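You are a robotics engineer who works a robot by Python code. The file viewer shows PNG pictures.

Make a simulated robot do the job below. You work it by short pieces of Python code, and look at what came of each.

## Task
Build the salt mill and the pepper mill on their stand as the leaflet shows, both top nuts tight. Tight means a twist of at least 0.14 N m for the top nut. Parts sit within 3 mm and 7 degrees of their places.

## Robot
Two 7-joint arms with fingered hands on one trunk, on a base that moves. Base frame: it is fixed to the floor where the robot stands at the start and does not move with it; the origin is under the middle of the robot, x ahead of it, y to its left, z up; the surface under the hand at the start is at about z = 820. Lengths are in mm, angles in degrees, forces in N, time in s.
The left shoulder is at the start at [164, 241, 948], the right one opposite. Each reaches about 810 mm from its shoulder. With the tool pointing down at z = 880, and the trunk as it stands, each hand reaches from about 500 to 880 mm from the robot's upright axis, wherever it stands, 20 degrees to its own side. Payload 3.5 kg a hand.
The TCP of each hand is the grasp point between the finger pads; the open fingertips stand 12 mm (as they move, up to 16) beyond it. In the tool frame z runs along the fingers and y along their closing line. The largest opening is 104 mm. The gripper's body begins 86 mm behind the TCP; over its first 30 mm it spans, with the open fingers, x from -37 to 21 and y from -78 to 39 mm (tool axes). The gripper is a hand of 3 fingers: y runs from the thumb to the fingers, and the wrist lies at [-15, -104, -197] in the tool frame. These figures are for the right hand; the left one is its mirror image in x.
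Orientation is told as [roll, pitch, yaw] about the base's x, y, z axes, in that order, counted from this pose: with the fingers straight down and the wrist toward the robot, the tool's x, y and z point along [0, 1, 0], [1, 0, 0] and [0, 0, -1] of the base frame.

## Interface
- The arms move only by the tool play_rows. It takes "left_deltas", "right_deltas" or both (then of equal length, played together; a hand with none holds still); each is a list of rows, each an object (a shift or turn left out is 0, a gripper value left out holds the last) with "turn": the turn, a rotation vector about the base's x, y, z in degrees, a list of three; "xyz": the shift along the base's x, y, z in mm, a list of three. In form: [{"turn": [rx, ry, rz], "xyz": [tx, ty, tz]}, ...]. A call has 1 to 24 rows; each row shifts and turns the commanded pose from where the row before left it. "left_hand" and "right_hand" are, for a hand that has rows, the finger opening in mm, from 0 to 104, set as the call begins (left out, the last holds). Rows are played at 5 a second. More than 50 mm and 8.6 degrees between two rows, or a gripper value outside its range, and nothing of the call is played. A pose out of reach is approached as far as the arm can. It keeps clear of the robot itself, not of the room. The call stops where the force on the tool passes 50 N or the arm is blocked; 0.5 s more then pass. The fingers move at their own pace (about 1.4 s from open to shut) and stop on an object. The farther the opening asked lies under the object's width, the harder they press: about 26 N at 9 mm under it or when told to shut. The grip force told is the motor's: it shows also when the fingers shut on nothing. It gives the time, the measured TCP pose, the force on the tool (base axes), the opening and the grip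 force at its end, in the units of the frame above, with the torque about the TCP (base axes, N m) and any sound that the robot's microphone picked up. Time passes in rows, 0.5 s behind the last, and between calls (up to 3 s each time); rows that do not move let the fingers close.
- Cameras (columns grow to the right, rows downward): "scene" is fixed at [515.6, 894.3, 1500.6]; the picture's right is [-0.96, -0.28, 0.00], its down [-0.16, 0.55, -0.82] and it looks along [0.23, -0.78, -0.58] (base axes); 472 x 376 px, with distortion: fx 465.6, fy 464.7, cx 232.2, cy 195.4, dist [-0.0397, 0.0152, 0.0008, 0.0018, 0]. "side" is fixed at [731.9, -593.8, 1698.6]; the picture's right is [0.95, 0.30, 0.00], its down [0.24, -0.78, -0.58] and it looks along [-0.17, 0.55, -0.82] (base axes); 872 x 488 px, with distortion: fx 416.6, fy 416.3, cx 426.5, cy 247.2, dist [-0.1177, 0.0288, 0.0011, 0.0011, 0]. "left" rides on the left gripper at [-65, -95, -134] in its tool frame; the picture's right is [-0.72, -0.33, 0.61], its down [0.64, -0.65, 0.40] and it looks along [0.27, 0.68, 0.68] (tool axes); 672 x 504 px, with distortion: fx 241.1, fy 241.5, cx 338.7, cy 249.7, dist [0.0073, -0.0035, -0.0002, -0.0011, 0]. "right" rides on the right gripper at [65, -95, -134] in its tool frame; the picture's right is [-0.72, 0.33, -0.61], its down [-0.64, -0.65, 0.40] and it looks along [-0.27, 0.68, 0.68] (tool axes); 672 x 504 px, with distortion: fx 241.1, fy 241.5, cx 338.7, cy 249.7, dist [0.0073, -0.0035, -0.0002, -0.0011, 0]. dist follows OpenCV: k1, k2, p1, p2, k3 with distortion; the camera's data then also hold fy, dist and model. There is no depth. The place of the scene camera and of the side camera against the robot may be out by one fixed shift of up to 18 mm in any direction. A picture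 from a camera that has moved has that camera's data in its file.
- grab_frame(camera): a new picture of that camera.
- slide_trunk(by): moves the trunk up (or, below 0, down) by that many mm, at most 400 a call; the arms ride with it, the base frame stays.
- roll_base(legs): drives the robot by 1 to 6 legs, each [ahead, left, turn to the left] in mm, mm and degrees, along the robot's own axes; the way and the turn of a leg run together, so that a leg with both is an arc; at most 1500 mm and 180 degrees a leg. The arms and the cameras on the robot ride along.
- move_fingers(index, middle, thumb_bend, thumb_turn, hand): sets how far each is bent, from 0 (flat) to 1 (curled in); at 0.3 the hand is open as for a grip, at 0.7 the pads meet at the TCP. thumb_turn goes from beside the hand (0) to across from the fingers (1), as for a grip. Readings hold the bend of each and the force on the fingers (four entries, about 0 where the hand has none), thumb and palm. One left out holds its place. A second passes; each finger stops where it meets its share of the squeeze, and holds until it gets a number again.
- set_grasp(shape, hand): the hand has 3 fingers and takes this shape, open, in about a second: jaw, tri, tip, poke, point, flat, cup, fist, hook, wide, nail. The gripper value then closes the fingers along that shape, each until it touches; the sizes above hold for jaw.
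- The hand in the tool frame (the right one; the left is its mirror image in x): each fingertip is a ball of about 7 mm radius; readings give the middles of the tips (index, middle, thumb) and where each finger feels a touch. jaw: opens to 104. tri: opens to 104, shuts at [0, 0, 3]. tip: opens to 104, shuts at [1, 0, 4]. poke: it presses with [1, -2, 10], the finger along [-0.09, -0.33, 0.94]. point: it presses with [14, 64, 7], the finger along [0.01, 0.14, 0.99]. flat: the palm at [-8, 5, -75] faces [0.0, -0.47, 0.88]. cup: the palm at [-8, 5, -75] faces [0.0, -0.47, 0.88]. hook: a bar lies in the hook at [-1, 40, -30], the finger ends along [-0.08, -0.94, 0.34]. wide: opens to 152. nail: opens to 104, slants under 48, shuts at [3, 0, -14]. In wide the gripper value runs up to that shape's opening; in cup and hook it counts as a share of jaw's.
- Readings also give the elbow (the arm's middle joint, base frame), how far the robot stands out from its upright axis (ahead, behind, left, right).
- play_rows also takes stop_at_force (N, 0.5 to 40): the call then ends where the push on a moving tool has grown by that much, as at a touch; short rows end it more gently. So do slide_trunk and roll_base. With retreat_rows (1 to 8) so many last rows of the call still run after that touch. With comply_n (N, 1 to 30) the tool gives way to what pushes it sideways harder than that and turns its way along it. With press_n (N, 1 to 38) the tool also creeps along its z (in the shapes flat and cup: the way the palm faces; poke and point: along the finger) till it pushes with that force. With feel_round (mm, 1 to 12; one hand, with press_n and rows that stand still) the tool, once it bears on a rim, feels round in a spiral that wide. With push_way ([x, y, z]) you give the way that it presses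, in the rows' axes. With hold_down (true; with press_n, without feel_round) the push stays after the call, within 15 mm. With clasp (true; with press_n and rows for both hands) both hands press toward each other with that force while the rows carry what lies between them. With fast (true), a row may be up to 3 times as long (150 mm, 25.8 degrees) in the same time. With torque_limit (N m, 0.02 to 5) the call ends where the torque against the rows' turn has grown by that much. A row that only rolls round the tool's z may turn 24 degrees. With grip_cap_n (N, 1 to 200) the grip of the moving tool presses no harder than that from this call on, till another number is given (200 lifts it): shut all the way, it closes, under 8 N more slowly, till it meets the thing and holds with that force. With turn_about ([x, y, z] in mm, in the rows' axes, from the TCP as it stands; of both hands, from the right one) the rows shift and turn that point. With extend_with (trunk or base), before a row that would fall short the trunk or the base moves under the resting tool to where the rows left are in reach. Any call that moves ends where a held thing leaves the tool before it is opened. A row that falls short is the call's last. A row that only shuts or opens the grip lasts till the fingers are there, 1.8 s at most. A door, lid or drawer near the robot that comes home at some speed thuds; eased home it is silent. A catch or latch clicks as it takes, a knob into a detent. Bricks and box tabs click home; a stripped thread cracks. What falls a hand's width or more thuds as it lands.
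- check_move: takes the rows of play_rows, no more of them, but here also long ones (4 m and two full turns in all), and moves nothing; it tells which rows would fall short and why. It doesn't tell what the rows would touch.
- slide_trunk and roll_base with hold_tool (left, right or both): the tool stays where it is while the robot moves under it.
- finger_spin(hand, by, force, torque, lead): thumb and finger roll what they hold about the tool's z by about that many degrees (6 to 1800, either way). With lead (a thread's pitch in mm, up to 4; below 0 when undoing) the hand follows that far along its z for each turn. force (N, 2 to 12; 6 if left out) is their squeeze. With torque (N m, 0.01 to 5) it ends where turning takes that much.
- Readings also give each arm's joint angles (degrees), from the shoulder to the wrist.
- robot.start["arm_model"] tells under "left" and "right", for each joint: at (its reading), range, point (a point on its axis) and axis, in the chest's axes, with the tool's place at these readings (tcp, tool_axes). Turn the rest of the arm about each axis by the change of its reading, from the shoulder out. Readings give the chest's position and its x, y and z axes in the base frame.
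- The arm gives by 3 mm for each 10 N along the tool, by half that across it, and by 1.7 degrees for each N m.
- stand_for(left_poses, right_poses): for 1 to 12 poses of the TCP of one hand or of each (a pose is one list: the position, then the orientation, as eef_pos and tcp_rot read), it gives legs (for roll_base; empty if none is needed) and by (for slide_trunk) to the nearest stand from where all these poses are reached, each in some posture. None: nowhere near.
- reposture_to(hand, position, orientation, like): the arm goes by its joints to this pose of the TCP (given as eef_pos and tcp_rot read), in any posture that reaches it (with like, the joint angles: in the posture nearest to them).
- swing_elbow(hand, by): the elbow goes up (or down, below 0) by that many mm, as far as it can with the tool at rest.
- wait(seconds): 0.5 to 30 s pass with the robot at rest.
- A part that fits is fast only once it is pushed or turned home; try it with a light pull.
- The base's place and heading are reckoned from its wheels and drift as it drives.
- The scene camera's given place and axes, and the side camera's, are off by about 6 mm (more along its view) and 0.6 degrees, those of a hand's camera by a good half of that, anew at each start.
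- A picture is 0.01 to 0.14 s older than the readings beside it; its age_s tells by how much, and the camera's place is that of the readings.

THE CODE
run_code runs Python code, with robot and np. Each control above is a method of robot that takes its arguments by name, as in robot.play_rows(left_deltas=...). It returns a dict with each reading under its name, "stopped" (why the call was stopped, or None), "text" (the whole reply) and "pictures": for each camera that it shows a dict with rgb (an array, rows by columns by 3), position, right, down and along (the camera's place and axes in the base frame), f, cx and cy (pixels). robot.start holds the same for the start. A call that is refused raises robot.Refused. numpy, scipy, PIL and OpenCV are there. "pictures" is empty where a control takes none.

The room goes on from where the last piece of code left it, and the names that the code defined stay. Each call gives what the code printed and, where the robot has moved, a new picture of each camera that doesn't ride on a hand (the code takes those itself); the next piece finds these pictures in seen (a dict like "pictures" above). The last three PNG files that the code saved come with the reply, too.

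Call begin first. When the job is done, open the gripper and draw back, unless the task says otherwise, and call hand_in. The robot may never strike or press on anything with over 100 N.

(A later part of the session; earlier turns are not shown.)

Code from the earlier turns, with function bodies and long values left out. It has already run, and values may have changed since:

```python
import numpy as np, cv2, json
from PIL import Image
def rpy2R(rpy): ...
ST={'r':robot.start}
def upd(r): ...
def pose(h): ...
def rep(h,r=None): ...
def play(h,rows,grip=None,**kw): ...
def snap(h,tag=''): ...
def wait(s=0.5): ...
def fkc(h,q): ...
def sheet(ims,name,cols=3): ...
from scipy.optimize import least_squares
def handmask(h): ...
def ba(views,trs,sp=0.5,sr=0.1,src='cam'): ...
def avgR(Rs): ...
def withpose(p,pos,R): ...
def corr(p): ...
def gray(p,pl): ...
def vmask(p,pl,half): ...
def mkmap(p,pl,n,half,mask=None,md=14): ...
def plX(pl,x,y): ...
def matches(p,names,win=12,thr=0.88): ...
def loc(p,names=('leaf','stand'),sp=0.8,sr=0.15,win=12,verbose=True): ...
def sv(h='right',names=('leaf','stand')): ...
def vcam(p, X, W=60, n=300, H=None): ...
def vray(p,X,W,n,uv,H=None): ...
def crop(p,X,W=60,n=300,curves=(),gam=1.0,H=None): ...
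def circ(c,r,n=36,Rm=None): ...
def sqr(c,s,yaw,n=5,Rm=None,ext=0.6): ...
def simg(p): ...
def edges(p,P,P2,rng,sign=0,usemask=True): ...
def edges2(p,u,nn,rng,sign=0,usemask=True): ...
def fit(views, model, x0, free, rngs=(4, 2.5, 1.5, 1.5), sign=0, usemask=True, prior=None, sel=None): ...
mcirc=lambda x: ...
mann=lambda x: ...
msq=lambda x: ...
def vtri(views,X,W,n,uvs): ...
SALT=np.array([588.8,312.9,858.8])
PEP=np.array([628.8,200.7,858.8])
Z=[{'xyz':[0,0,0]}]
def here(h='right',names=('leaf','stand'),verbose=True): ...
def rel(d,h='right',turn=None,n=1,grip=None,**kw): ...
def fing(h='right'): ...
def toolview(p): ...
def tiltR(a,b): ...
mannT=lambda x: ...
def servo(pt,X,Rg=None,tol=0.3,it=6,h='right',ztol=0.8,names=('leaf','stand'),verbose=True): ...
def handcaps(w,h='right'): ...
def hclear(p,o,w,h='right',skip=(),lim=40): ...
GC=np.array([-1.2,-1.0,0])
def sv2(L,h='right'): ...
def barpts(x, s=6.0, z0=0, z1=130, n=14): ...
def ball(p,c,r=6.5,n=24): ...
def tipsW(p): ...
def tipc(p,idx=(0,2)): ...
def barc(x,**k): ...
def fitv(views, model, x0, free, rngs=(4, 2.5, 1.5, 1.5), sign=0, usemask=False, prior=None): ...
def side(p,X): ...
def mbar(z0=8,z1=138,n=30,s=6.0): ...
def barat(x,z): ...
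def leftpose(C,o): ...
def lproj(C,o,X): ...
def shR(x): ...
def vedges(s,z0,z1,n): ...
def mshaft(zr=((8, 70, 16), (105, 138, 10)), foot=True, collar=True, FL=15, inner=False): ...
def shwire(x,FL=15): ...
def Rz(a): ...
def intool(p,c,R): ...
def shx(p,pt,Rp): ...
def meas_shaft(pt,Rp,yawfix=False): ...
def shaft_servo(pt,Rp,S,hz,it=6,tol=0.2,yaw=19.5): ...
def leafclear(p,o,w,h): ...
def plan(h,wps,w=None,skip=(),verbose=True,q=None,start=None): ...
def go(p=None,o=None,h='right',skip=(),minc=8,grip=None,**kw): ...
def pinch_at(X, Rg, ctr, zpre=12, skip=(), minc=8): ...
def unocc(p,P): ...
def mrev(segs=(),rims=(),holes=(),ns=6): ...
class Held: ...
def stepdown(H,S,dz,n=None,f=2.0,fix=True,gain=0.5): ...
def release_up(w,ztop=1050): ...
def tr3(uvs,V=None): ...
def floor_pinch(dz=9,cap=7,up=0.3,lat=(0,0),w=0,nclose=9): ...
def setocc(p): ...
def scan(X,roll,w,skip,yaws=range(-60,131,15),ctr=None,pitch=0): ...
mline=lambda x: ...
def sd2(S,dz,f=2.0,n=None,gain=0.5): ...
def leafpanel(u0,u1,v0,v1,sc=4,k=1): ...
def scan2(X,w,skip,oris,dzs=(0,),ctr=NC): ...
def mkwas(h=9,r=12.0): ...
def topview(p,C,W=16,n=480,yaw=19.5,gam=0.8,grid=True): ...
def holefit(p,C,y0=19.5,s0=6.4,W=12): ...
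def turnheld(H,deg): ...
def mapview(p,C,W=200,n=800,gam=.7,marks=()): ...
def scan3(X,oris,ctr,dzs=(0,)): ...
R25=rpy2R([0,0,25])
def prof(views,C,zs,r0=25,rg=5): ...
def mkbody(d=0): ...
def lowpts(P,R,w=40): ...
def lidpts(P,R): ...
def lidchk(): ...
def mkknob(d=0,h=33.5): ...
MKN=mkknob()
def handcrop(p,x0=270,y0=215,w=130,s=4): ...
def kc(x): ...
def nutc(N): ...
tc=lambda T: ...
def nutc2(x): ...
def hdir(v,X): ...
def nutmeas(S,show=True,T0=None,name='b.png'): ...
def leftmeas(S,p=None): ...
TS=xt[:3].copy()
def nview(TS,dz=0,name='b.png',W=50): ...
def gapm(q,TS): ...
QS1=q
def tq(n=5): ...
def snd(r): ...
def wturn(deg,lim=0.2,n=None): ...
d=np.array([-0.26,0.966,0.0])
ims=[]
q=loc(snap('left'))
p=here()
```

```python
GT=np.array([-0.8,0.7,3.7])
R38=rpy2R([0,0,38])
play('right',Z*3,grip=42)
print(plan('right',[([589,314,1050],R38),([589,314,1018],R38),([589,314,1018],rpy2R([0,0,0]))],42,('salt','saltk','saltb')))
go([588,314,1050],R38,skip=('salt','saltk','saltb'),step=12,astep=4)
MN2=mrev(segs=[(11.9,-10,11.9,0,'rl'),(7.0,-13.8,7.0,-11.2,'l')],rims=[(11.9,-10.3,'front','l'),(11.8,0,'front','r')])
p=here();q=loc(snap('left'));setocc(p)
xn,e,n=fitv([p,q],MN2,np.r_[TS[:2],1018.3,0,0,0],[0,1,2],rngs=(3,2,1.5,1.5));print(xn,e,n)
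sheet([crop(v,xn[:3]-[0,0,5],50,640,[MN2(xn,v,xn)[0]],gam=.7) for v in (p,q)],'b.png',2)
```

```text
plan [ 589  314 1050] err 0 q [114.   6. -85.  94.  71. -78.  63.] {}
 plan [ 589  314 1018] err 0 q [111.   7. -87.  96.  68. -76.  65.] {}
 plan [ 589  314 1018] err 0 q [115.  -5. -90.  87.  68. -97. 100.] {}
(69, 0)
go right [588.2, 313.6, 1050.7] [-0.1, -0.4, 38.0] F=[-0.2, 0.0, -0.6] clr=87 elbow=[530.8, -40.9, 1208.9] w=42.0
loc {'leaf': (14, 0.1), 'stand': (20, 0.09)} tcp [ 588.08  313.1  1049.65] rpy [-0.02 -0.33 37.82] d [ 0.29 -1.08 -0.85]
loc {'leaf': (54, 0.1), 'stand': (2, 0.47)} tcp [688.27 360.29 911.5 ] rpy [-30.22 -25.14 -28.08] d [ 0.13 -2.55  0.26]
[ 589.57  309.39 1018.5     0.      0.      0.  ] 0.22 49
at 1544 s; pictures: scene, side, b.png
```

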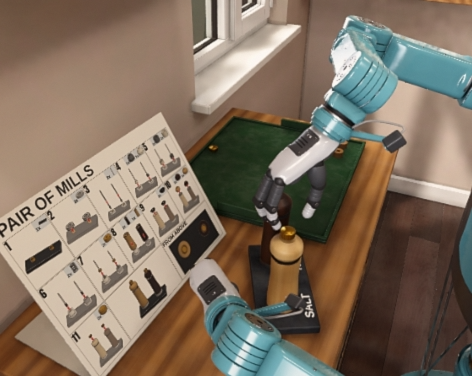

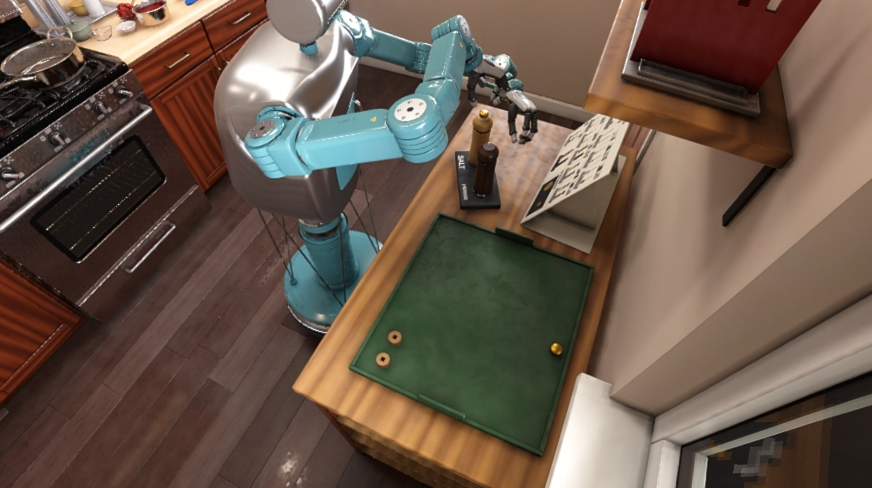

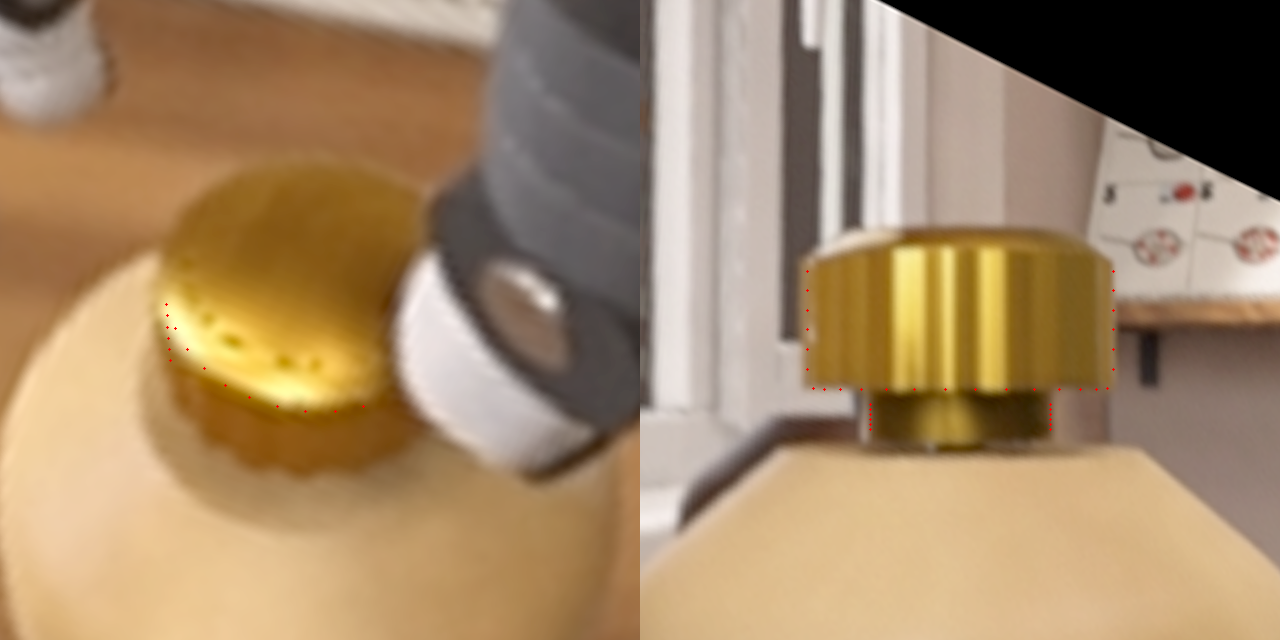

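```python
for nm in ('MBOD','MBODD','MKN','MKND','MLID3'):
    m=globals()[nm];print(nm,[ (v,c.cell_contents) for v,c in zip(m.__code__.co_freevars,m.__closure__)])
go([560,330,1085],R25,step=15,astep=4)
p=here();q=loc(snap('left'));setocc(p)
def outline(S):
    return [circ(S+[0,0,z],r) for z,r in ((-15.7,27),(0,27),(107,27),(111.4,25.5),(145,14),(159.5,12))]
sheet([crop(p,SALT+[0,0,80],220,900,outline(SALT),gam=.7),crop(p,PEP+[0,0,80],220,900,outline(PEP),gam=.6)],'b.png',2)
```

```text
MBOD [('holes', ()), ('ns', 6), ('rims', [(25.1, 112.8, 'all', 'r'), (19.5, 112.8, 'in', 'r'), (27.1, 0, 'front', 'lr')]), ('segs', [(27.1, 1, 27.1, 26, 'lr'), (27.1, 26, 25.1, 56, 'lr'), (25.1, 56, 24.3, 74, 'lr'), (24.3, 80, 25.0, 104, 'lr')])]
MBODD [('holes', ()), ('ns', 6), ('rims', [(24.650000000000002, 112.8, 'all', 'r'), (19.5, 112.8, 'in', 'r'), (26.650000000000002, 0, 'front', 'lr')]), ('segs', [(26.650000000000002, 1, 26.650000000000002, 26, 'lr'), (26.650000000000002, 26, 24.650000000000002, 56, 'lr'), (24.650000000000002, 56, 23.85, 74, 'lr'), (23.85, 80, 24.55, 104, 'lr')])]
MKN [('holes', ()), ('ns', 5), ('rims', [(14.1, 33.5, 'all', 'r'), (14.1, 33.5, 'back', 'l'), (21, 0, 'front', 'l'), (26.5, 9, 'front', 'r'), (26.5, 21, 'back', 'r')]), ('segs', [(21, 0, 26.3, 8, 'l'), (26.4, 8.5, 26.7, 20.5, 'lr'), (26.4, 21.5, 14.2, 33.5, 'l')])]
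MKND [('holes', ()), ('ns', 5), ('rims', [(14.1, 33.5, 'all', 'r'), (14.1, 33.5, 'back', 'l'), (20.7, 0, 'front', 'l'), (26.2, 9, 'front', 'r'), (26.2, 21, 'back', 'r')]), ('segs', [(20.7, 0, 26.0, 8, 'l'), (26.099999999999998, 8.5, 26.4, 20.5, 'lr'), (26.099999999999998, 21.5, 13.899999999999999, 33.5, 'l')])]
MLID3 [('holes', ()), ('ns', 4), ('rims', [(24, 0, 'all', 'r'), (24, 0, 'back', 'l'), (24, -3.5, 'front', 'l')]), ('segs', [])]
go right [557.8, 329.6, 1083.2] [-0.2, 0.0, 25.2] F=[0.7, -0.2, 0.5] clr=35 elbow=[511.3, -1.4, 1242.5] w=42.0
loc {'leaf': (10, 0.13), 'stand': (20, 0.08)} tcp [ 558.66  328.84 1083.79] rpy [-0.32 -0.01 25.05] d [ 1.16 -1.16 -0.58]
loc {'leaf': (54, 0.1), 'stand': (2, 0.14)} tcp [688.51 360.21 911.52] rpy [-30.19 -25.15 -28.11] d [ 0.37 -2.64  0.28]
at 1545 s; pictures: scene, side, b.png
```

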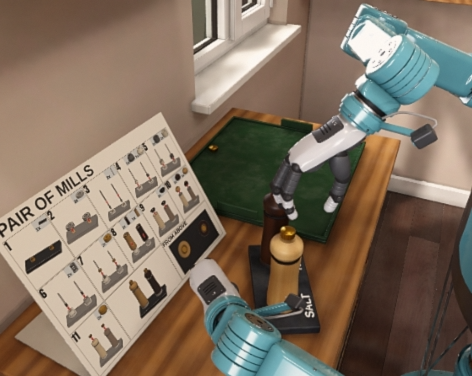

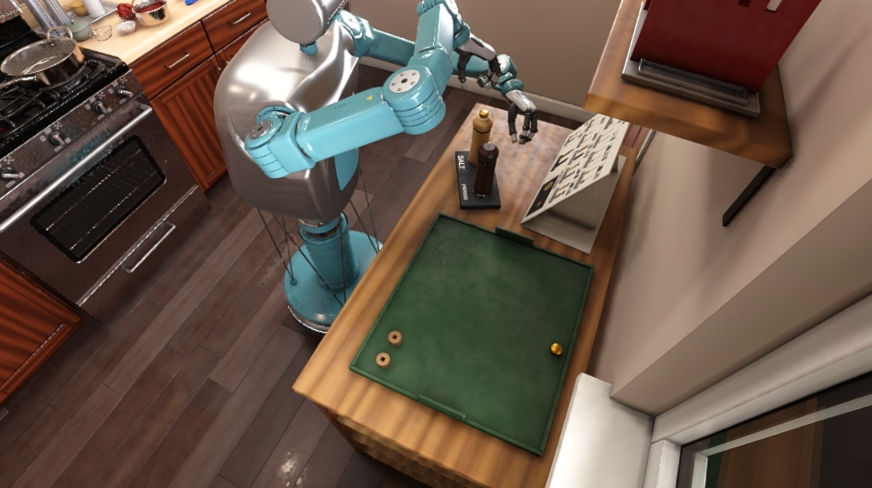

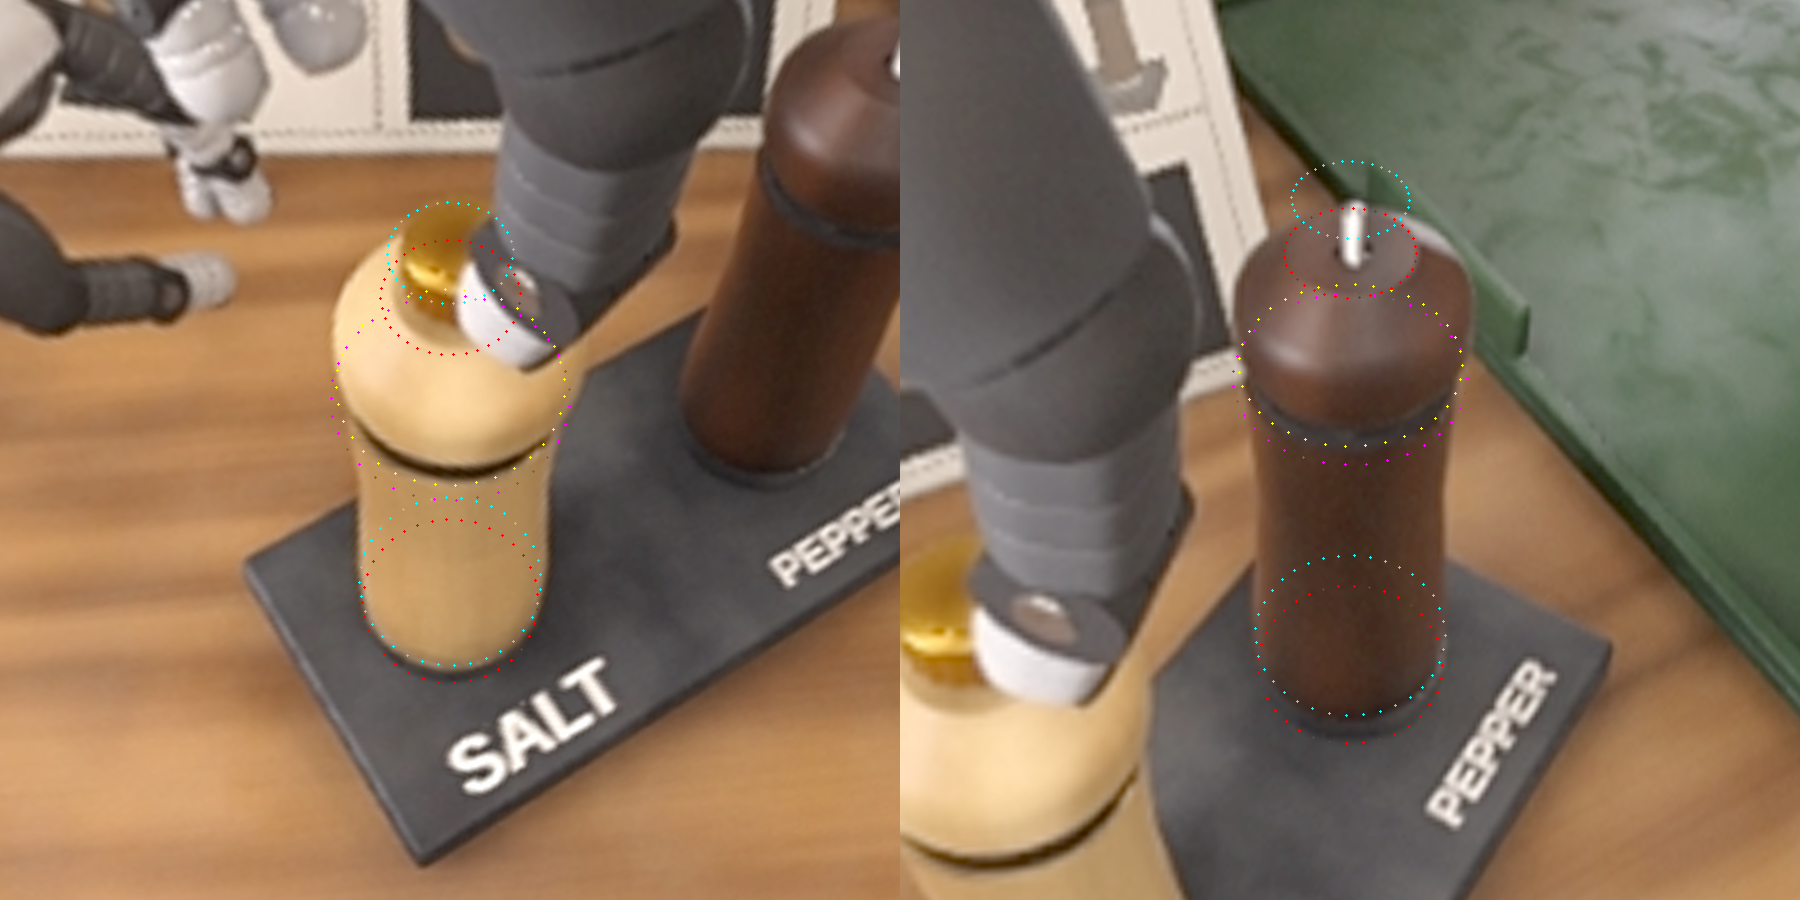

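```python
go([560,290,1090],R25,step=15,astep=4)
p=here();q=loc(snap('left'));setocc(p)
MBS=mrev(segs=[(27.1,1,27.1,26,'lr'),(27.1,26,25.1,56,'lr'),(25.1,56,24.3,74,'lr'),(24.3,80,25.0,104,'l'),(24.3,76,24.6,90,'r')],rims=[(27.1,0,'front','lr')])
def millfit(p,q,S,mb=MBS,mk=MKN):
    xb,e,n=fitv([p,q],mb,np.r_[S[:2],S[2]-5,0,0,0],[0,1,2,3,4],rngs=(4,2.5,1.5,1.5));print('body',xb,e,n,'d',xb[:2]-S[:2])
    xk,e,n=fitv([p,q],mk,np.r_[S[:2],S[2]+111.4,0,0,0],[0,1,2,3,4],rngs=(4,2.5,1.5,1.5));print('knob',xk,e,n,'d',xk[:2]-S[:2])
    return xb,xk
xb,xk=millfit(p,q,SALT)
xn,e,n=fitv([p,q],MN2,np.r_[xn[:2],1018.3,0,0,0],[0,1,2],rngs=(3,2,1.5,1.5));print(xn,e,n)
sheet([crop(v,SALT+[0,0,80],220,900,[MBS(xb,v,xb)[0],MKN(xk,v,xk)[0],MN2(xn,v,xn)[0]],gam=.8) for v in (p,q)],'b.png',2)
```

```text
go right [561.6, 290.9, 1090.4] [-0.1, -0.1, 25.2] F=[1.1, 0.2, -0.1] clr=54 elbow=[516.7, -40.7, 1244.2] w=42.0
loc {'leaf': (15, 0.08), 'stand': (20, 0.09)} tcp [ 562.14  289.83 1090.34] rpy [-0.32 -0.01 25.08] d [ 0.49 -1.23 -0.4 ]
loc {'leaf': (55, 0.1), 'stand': (2, 0.46)} tcp [688.33 360.37 911.67] rpy [-30.2  -25.12 -28.09] d [ 0.18 -2.58  0.32]
body [588.76 312.04 854.59   0.13  -0.39   0.  ] 0.25 121 d [-0.04 -0.86]
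knob [588.52 311.5  970.02   4.12  -3.64   0.  ] 0.36 103 d [-0.28 -1.4 ]
[ 589.49  310.   1018.62    0.      0.      0.  ] 0.22 57
at 1547 s; pictures: scene, side, b.png
```

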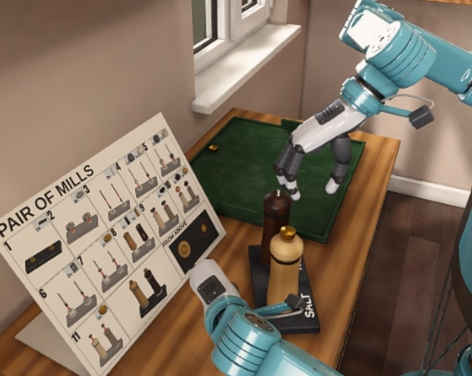

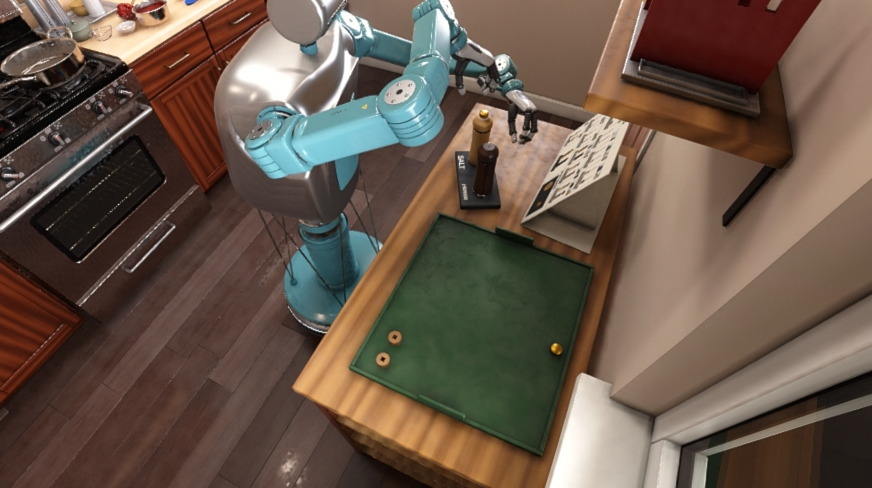

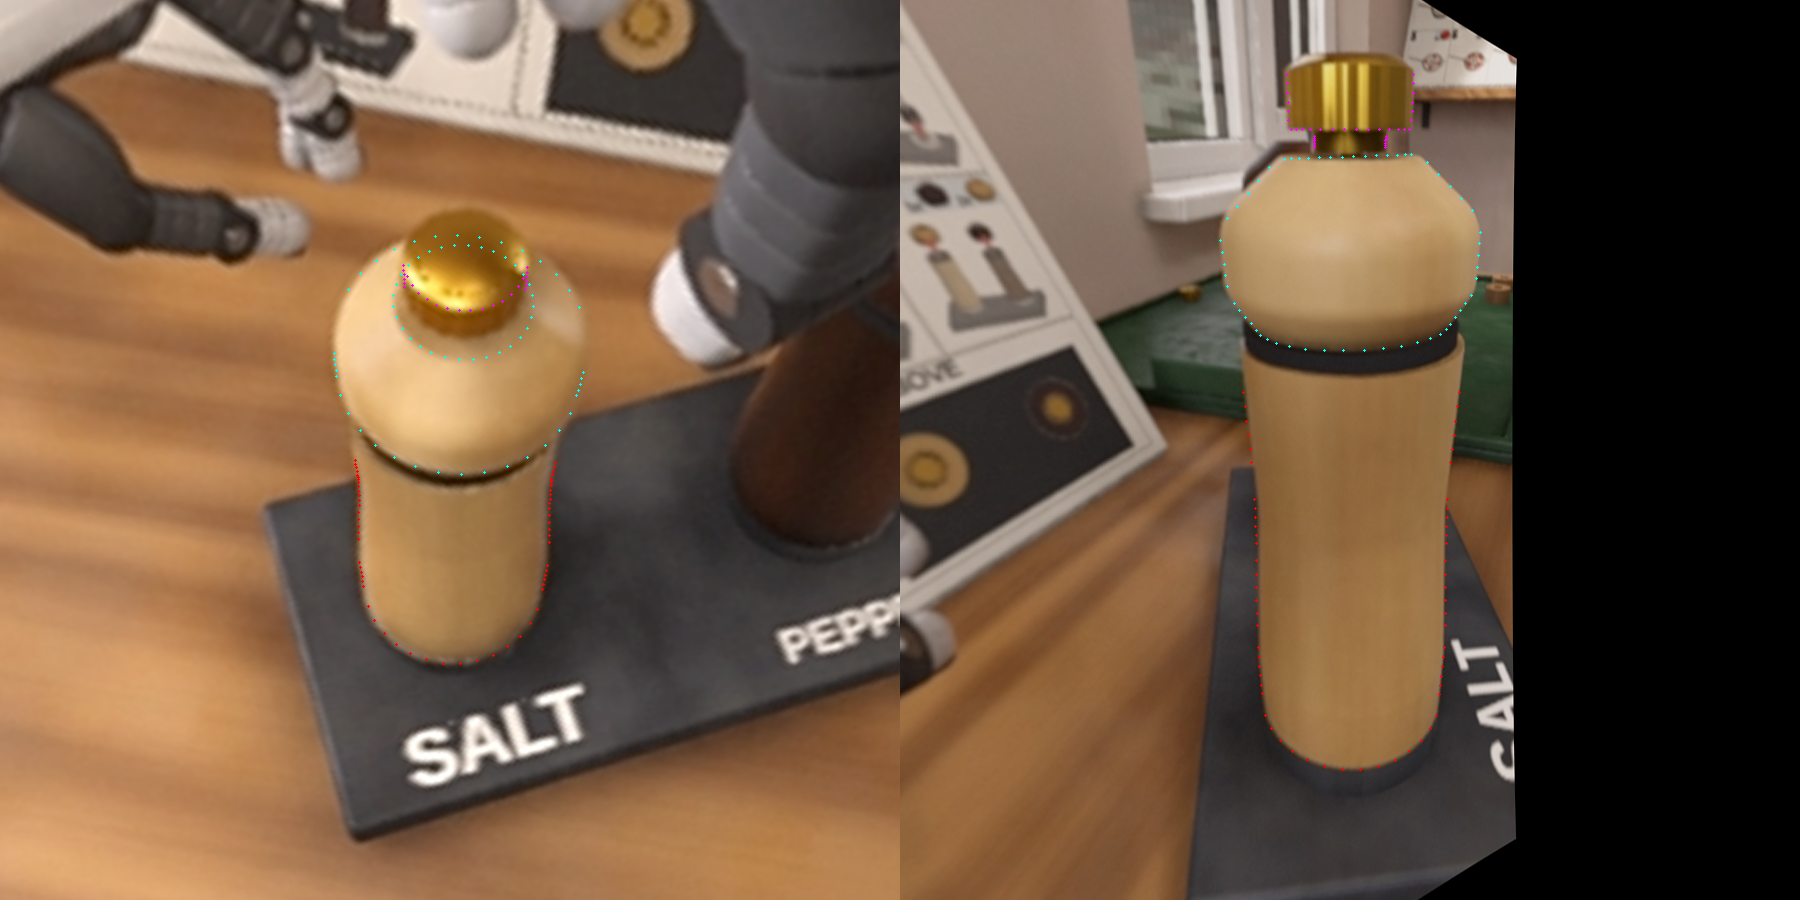

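```python
SK=('salt','saltk','saltb')
go([589,311,1050],R38,skip=SK,step=12,astep=4)
G=np.array([589.4,310.3,1013.7])
p=servo(GT,G+[0,0,14],R38,tol=0.6,it=3)
rel([0,0,-14],n=7,stop_at_force=2.0);rep('right')
p=servo(GT,G,R38,tol=0.4,it=3,ztol=0.5);fing()
p,q=nview(TS,dz=-4,W=70)
```

```text
go right [587.4, 310.2, 1049.9] [0.0, 0.2, 37.7] F=[-0.3, 0.0, -0.6] clr=84 elbow=[530.6, -41.5, 1210.7] w=42.0
  servo 0 err [ -0.8    0.57 -18.63] rot [ 0.15 -0.05  0.3 ]
  servo 1 err [ 0.09  0.1  -0.7 ] rot [ 0.1  -0.07  0.31]
t=1551.8 right pos=[588.2, 311.8, 1017.9] rot=[0.0, 0.1, 37.7] F=[-1.0, -0.4, -0.1] T=[-0.01, -0.03, -0.02] w=42.0 gf=0.1 stop=None
  servo 0 err [-0.26  0.04  0.31] rot [ 0.13 -0.02  0.29]
w 42.0 gf 0.1 ff [0.1, 0.0, 0.0, 0.0, 0.1, 0.0] tips [[7.7, 28.4, 3.7], [-8.8, 28.4, 3.8], [-0.1, -28.8, 2.8]] []
tool nut [ 589.8   310.81 1018.93] -TS [ 0.77 -2.21  3.13] rpy [-0.09  0.09 37.7 ] F [0.1, 0.1, -0.1] T [-0.03, -0.02, 0.01]
at 1553 s; pictures: scene, side, b.png
```

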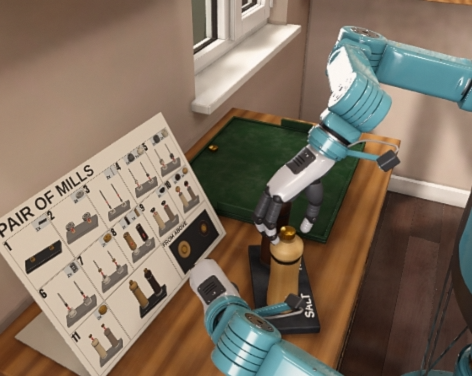

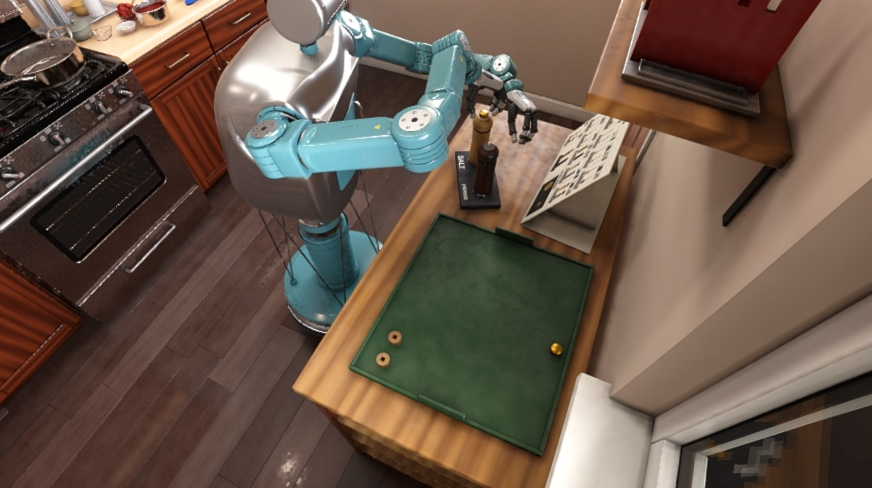

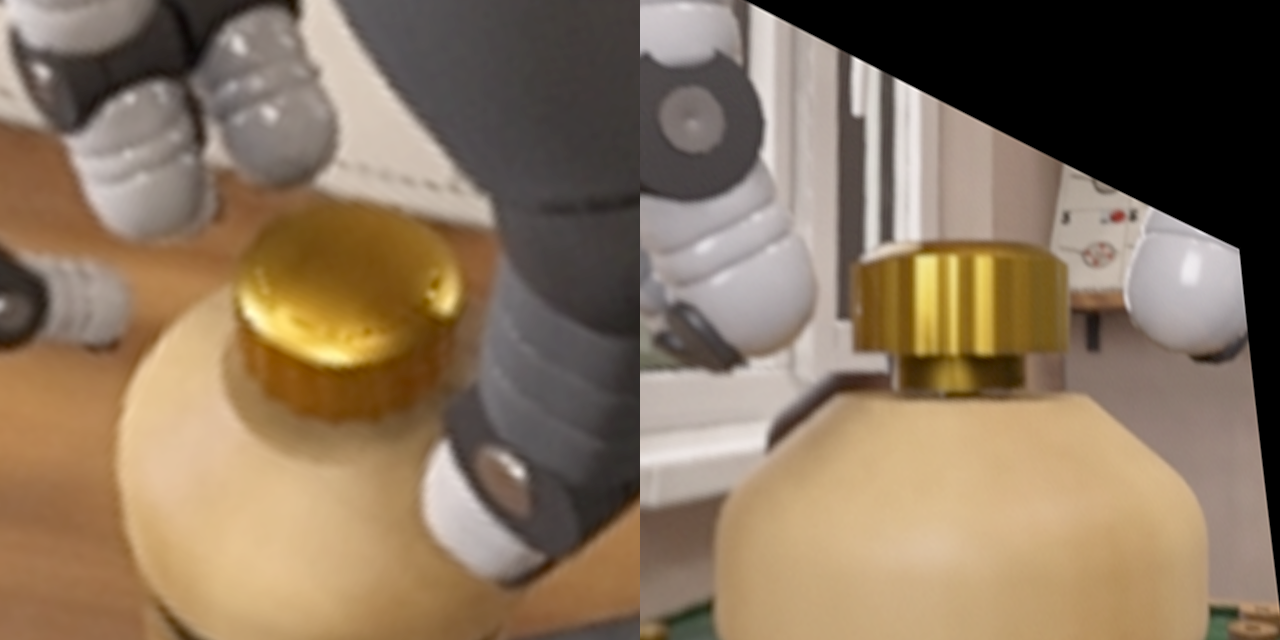

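```python
rel([-0.2,0.7,-1.0],n=1)
r=play('right',Z*12,grip=0,grip_cap_n=5);rep('right');fing()
print(wait(1.5)['right_mean force'])
p,q=nview(TS,dz=-4,W=70)
```

```text
t=1556.6 right pos=[587.4, 312.5, 1015.4] rot=[0.0, 0.1, 37.7] F=[-0.3, 0.0, 0.7] T=[0.03, -0.04, -0.01] w=16.8 gf=5.4 stop=None
w 16.8 gf 5.4 ff [1.9, 4.3, 0.0, 0.1, 4.9, 0.0] tips [[8.1, 13.2, 3.9], [-9.1, 13.7, 3.2], [0.5, -19.4, 2.7]] ['right_touch: [[5.1, 8.7, 3.9], [-7.7, 10.5, 4.0], [-0.2, -13.0, 3.1]]']
[0.45, 0.34, 0.34]
tool nut [ 589.6   311.68 1018.16] -TS [ 0.57 -1.34  2.36] rpy [-0.06  0.06 37.72] F [0.1, -0.5, -0.3] T [0.01, -0.03, -0.02]
at 1559 s; pictures: scene, side, b.png
```

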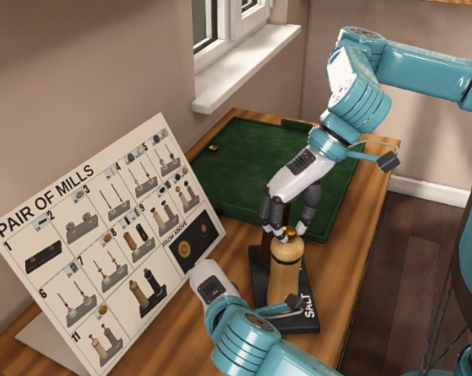

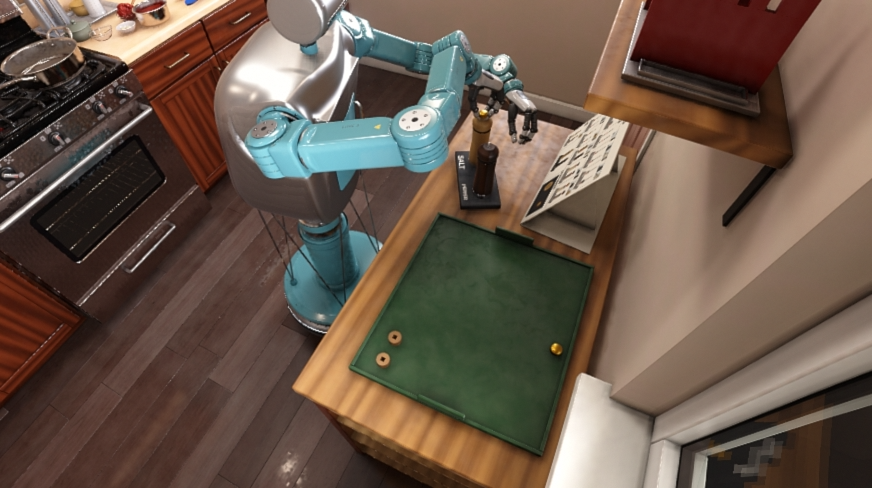

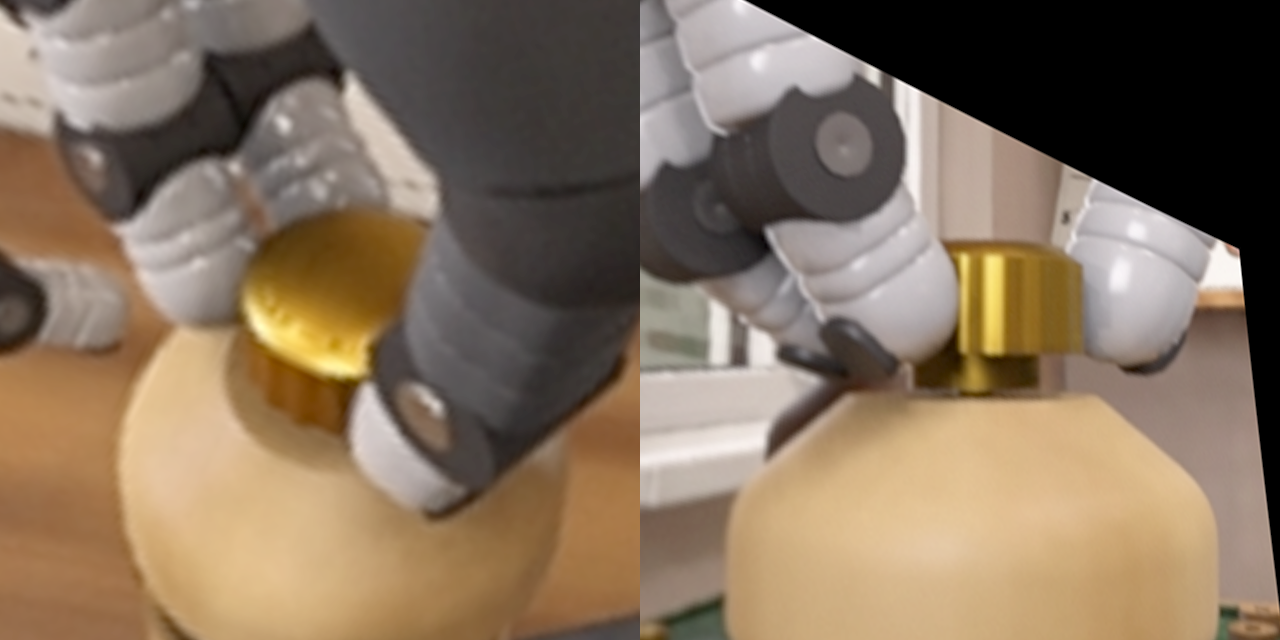

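```python
MKC=mrev(segs=[(26.4,8.5,26.7,20.5,'lr'),(26.4,21.5,14.2,33.5,'l'),(21,0,26.3,8,'l')],rims=[(26.5,9,'front','r')])
def knobmeas(S,x0=None,mk=None,show=True,W=90):
    mk=mk or MKC
    p=here(verbose=False);q=loc(snap('left'),verbose=False);setocc(p)
    x,e,n=fitv([p,q],mk,np.r_[(S[:2] if x0 is None else x0[:2]),S[2]+111.4,0,0,0],[0,1,2],rngs=(6,4,2.5,1.5,1.5))
    print('knob d',x[:3]-S-[0,0,111.4],e,n,'F',wait(1.0)['right_mean force'])
    if show: sheet([crop(v,S+[0,0,135],W,640,[mk(x,v,x)[0]],gam=.7) for v in (p,q)],'b.png',2)
    return p,q,x
r=play('right',Z*5,grip=0,grip_cap_n=10);fing()
p,q,xk=knobmeas(SALT,np.array([588,310.]))
e=SALT[:2]-xk[:2];rel([e[0],e[1],0],n=4,stop_at_force=3);rep('right');fing()
p,q,xk=knobmeas(SALT)
```

```text
w 14.8 gf 10.1 ff [2.6, 6.9, 0.0, 0.0, 8.9, 0.1] tips [[9.6, 11.5, 3.7], [-9.1, 13.7, 3.2], [-0.4, -17.2, 3.2]] ['right_touch: [[5.1, 8.2, 4.8], [-8.0, 10.2, 3.5], [-0.1, -12.7, 3.1]]']
knob d [-0.7  -2.51 -0.32] 0.31 57 F [0.24, 0.23, 0.35]
t=1562.4 right pos=[588.9, 314.6, 1016.2] rot=[0.0, 0.2, 37.7] F=[-0.6, -0.6, -0.4] T=[0.04, 0.02, 0.01] w=14.9 gf=10.6 stop=None
w 14.9 gf 10.6 ff [2.5, 6.9, 0.0, 0.0, 9.1, 0.0] tips [[9.6, 11.5, 3.7], [-9.1, 13.7, 3.2], [-0.4, -17.2, 3.2]] ['right_touch: [[5.2, 7.9, 3.8], [-7.2, 9.3, 4.1], [0.0, -12.6, 3.0]]']
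knob d [-0.53 -0.82 -0.28] 0.36 60 F [0.47, -0.04, -0.18]
at 1564 s; pictures: scene, side, b.png
```

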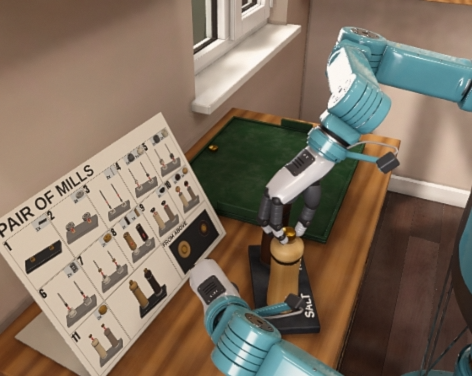

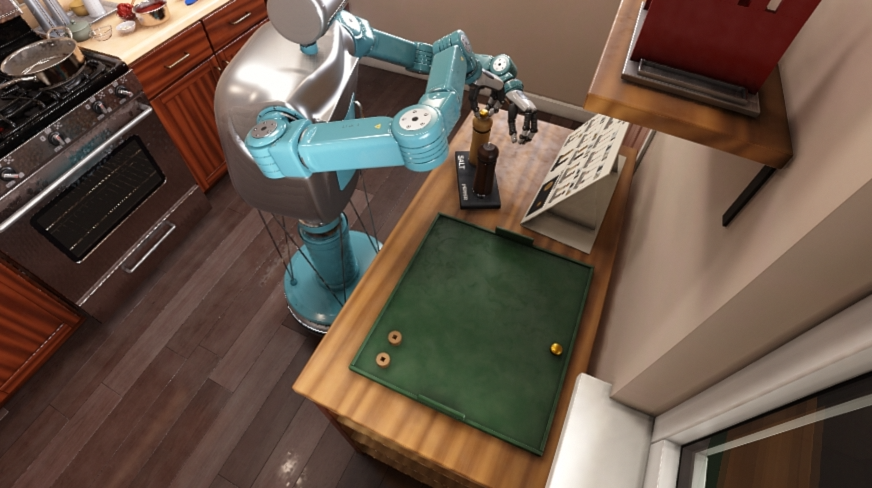

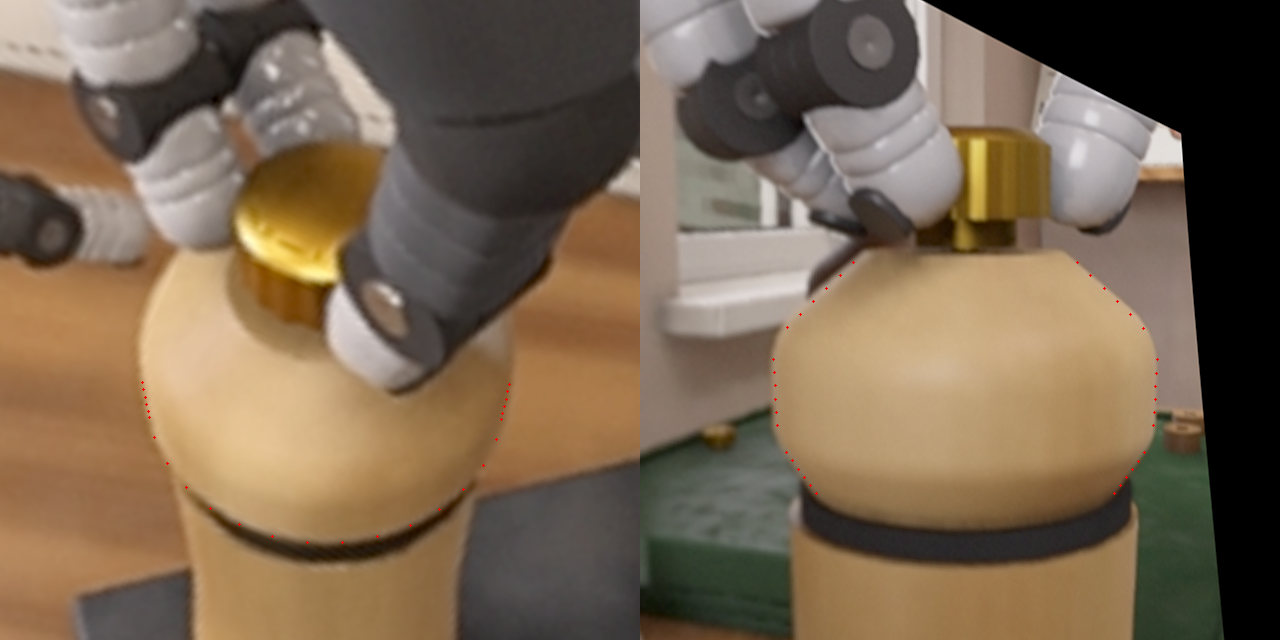

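```python
rel([0.5,0.8,0],n=1)
r=play('right',Z*6,grip=0,grip_cap_n=18);fing()
T0,F0=tq(8);print(T0,F0)
def gcen():
    t=ST['r'].get('right_touch')
    if not t or any(a is None for a in t): return None
    t=np.array(t,float);f=lambda c:np.linalg.norm(t[:,:2]-c,axis=1)-11.5
    return least_squares(f,[0,0]).x
def wturn(deg,lim=0.2,n=None,c=(-0.5,-1.0),nq=6):
    R=pose('right')[1];v=R@np.array([c[0],c[1],0])
    n=n or int(max(1,abs(deg)//1.5))
    r=play('right',[{'turn':[0,0,deg/n]}]*n,turn_about=v.tolist(),torque_limit=lim);s=r['stopped'];so=snd(r);t0=r['right_ft_torque']
    T,F=tq(nq);r=ST['r'];print('yaw',r['right_tcp_rot'][2],'T0',t0[2],'T',np.round(T,3),'F',np.round(F,1),'ff',r['right_finger forces'],'c',gcen(),'w',r['right_grip_width'],s,so);return T,s
print(gcen())
q=loc(snap('left'),verbose=False);ims=[crop(q,TS+[0,0,-15],70,480,gam=.7)]
for k in range(3):
    T,s=wturn(-4.5,0.15);q=loc(snap('left'),verbose=False);ims.append(crop(q,TS+[0,0,-15],70,480,gam=.7))
    if s or abs(T[2])>0.15 or min(ST['r']['right_finger forces'][:2])<1.0:break
sheet(ims,'a.png',4)
```

```text
w 15.6 gf 18.8 ff [5.9, 11.7, 0.1, 0.1, 16.6, 0.0] tips [[9.6, 11.5, 3.7], [-8.8, 13.6, 2.8], [2.0, -16.5, 3.1]] ['right_touch: [[5.8, 7.3, 4.5], [-6.9, 10.0, 3.0], [1.8, -12.6, 2.6]]']
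[0.   0.01 0.01] [ 0.09 -0.14 -0.05]
[-2.   -0.38]
yaw 33.4 T0 0.04 T [ 0.01 -0.01  0.04] F [ 0.3  0.1 -1.6] ff [5.5, 13.3, 0.1, 0.0, 16.8, 0.0] c [-1.65 -1.3 ] w 15.7 None []
yaw 29.1 T0 0.1 T [0.02 0.02 0.07] F [-0.3  0.2 -0.2] ff [3.7, 12.7, 0.1, 0.1, 15.9, 0.0] c [-3.25 -0.74] w 14.3 None []
yaw 24.6 T0 0.07 T [-0.02  0.01  0.1 ] F [-0.9  0.4 -0.2] ff [3.2, 14.5, 0.0, 0.0, 16.9, 0.0] c [-5.2  -0.69] w 14.1 None []
at 1582 s; pictures: scene, side, a.png
```

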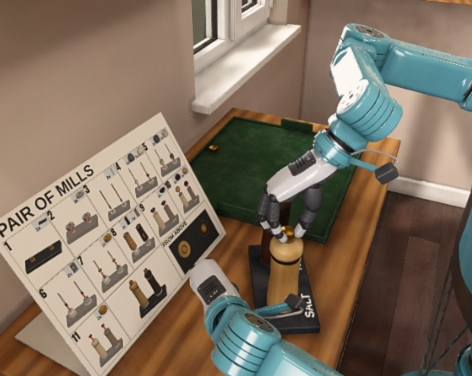

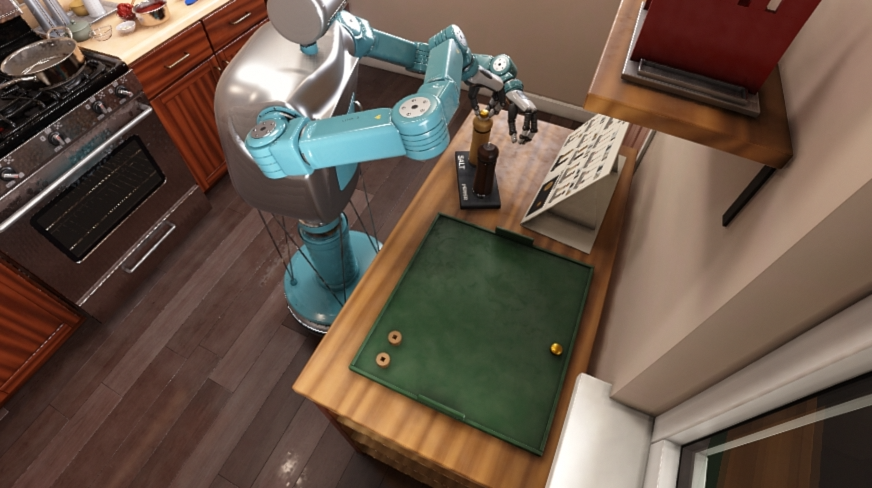

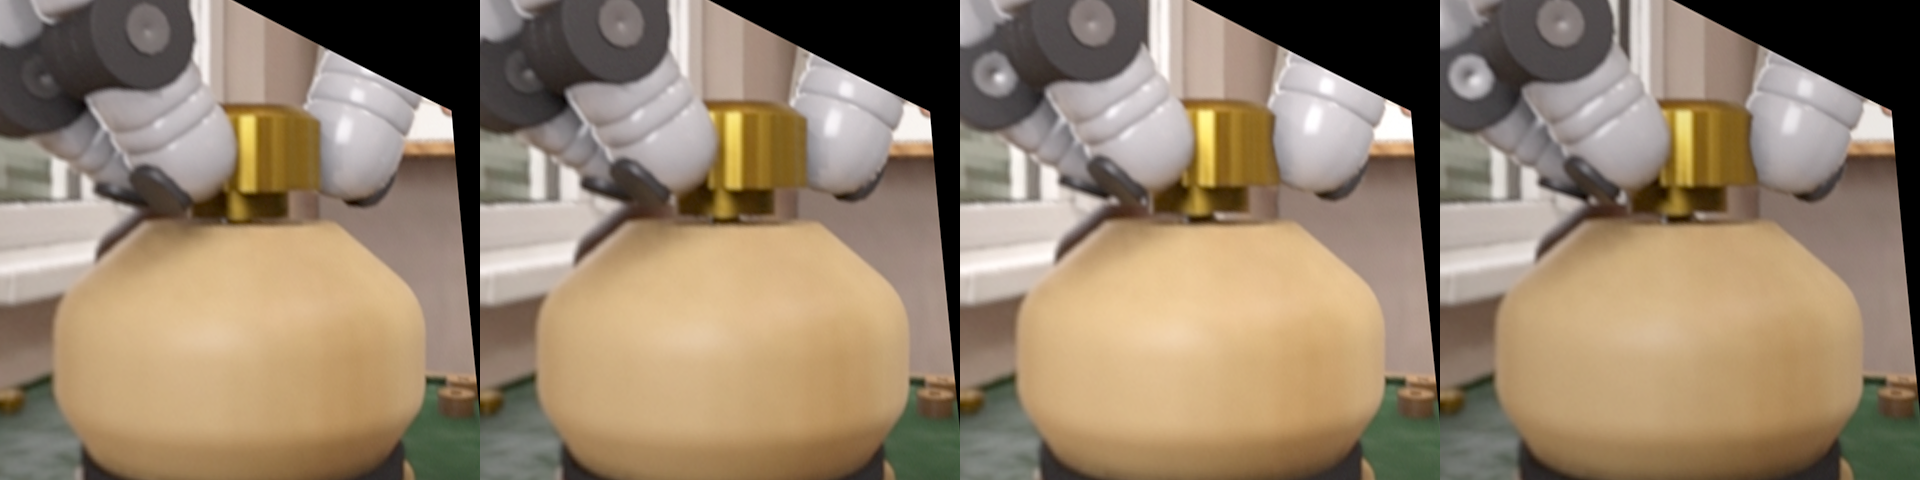

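```python
TT=[];TP=[]
for k in range(5):
    r=wait(0.5);TT.append(r['right_touch']);TP.append(r['right_fingertips'])
print(np.mean(TT,0),np.mean(TP,0));fing();rep('right')
p,q,xk=knobmeas(SALT)
X=np.r_[xk[:2],1013];print('knob axis in tool',p['Rv'].T@(X-p['tv']))
sheet([crop(p,X,50,640,gam=.7),crop(q,SALT+[0,0,0],110,640,gam=.7)],'a.png',2)
```

```text
[[  4.2    6.58   4.24]
 [ -8.72  10.18   3.  ]
 [ -2.14 -11.92   2.86]] [[  8.5   9.8   4.5]
 [-10.8  13.5   2.8]
 [ -1.1 -17.3   2.8]]
w 14.1 gf 18.0 ff [3.1, 14.5, 0.0, 0.0, 17.0, 0.0] tips [[8.5, 9.8, 4.5], [-10.8, 13.5, 2.8], [-1.1, -17.3, 2.8]] ['right_touch: [[4.9, 7.2, 4.4], [-8.5, 9.9, 2.8], [-2.2, -12.4, 2.7]]']
t=1585.0 right pos=[588.9, 315.2, 1017.4] rot=[0.3, -0.1, 24.6] F=[0.0, -0.1, -0.1] T=[0.05, -0.01, 0.07] w=14.1 gf=18.0 stop=None
knob d [ 0.6  -1.54 -0.09] 0.34 60 F [-0.52, 0.63, -0.35]
knob axis in tool [-2.89 -1.3   3.9 ]
at 1587 s; pictures: scene, side, b.png, a.png
```

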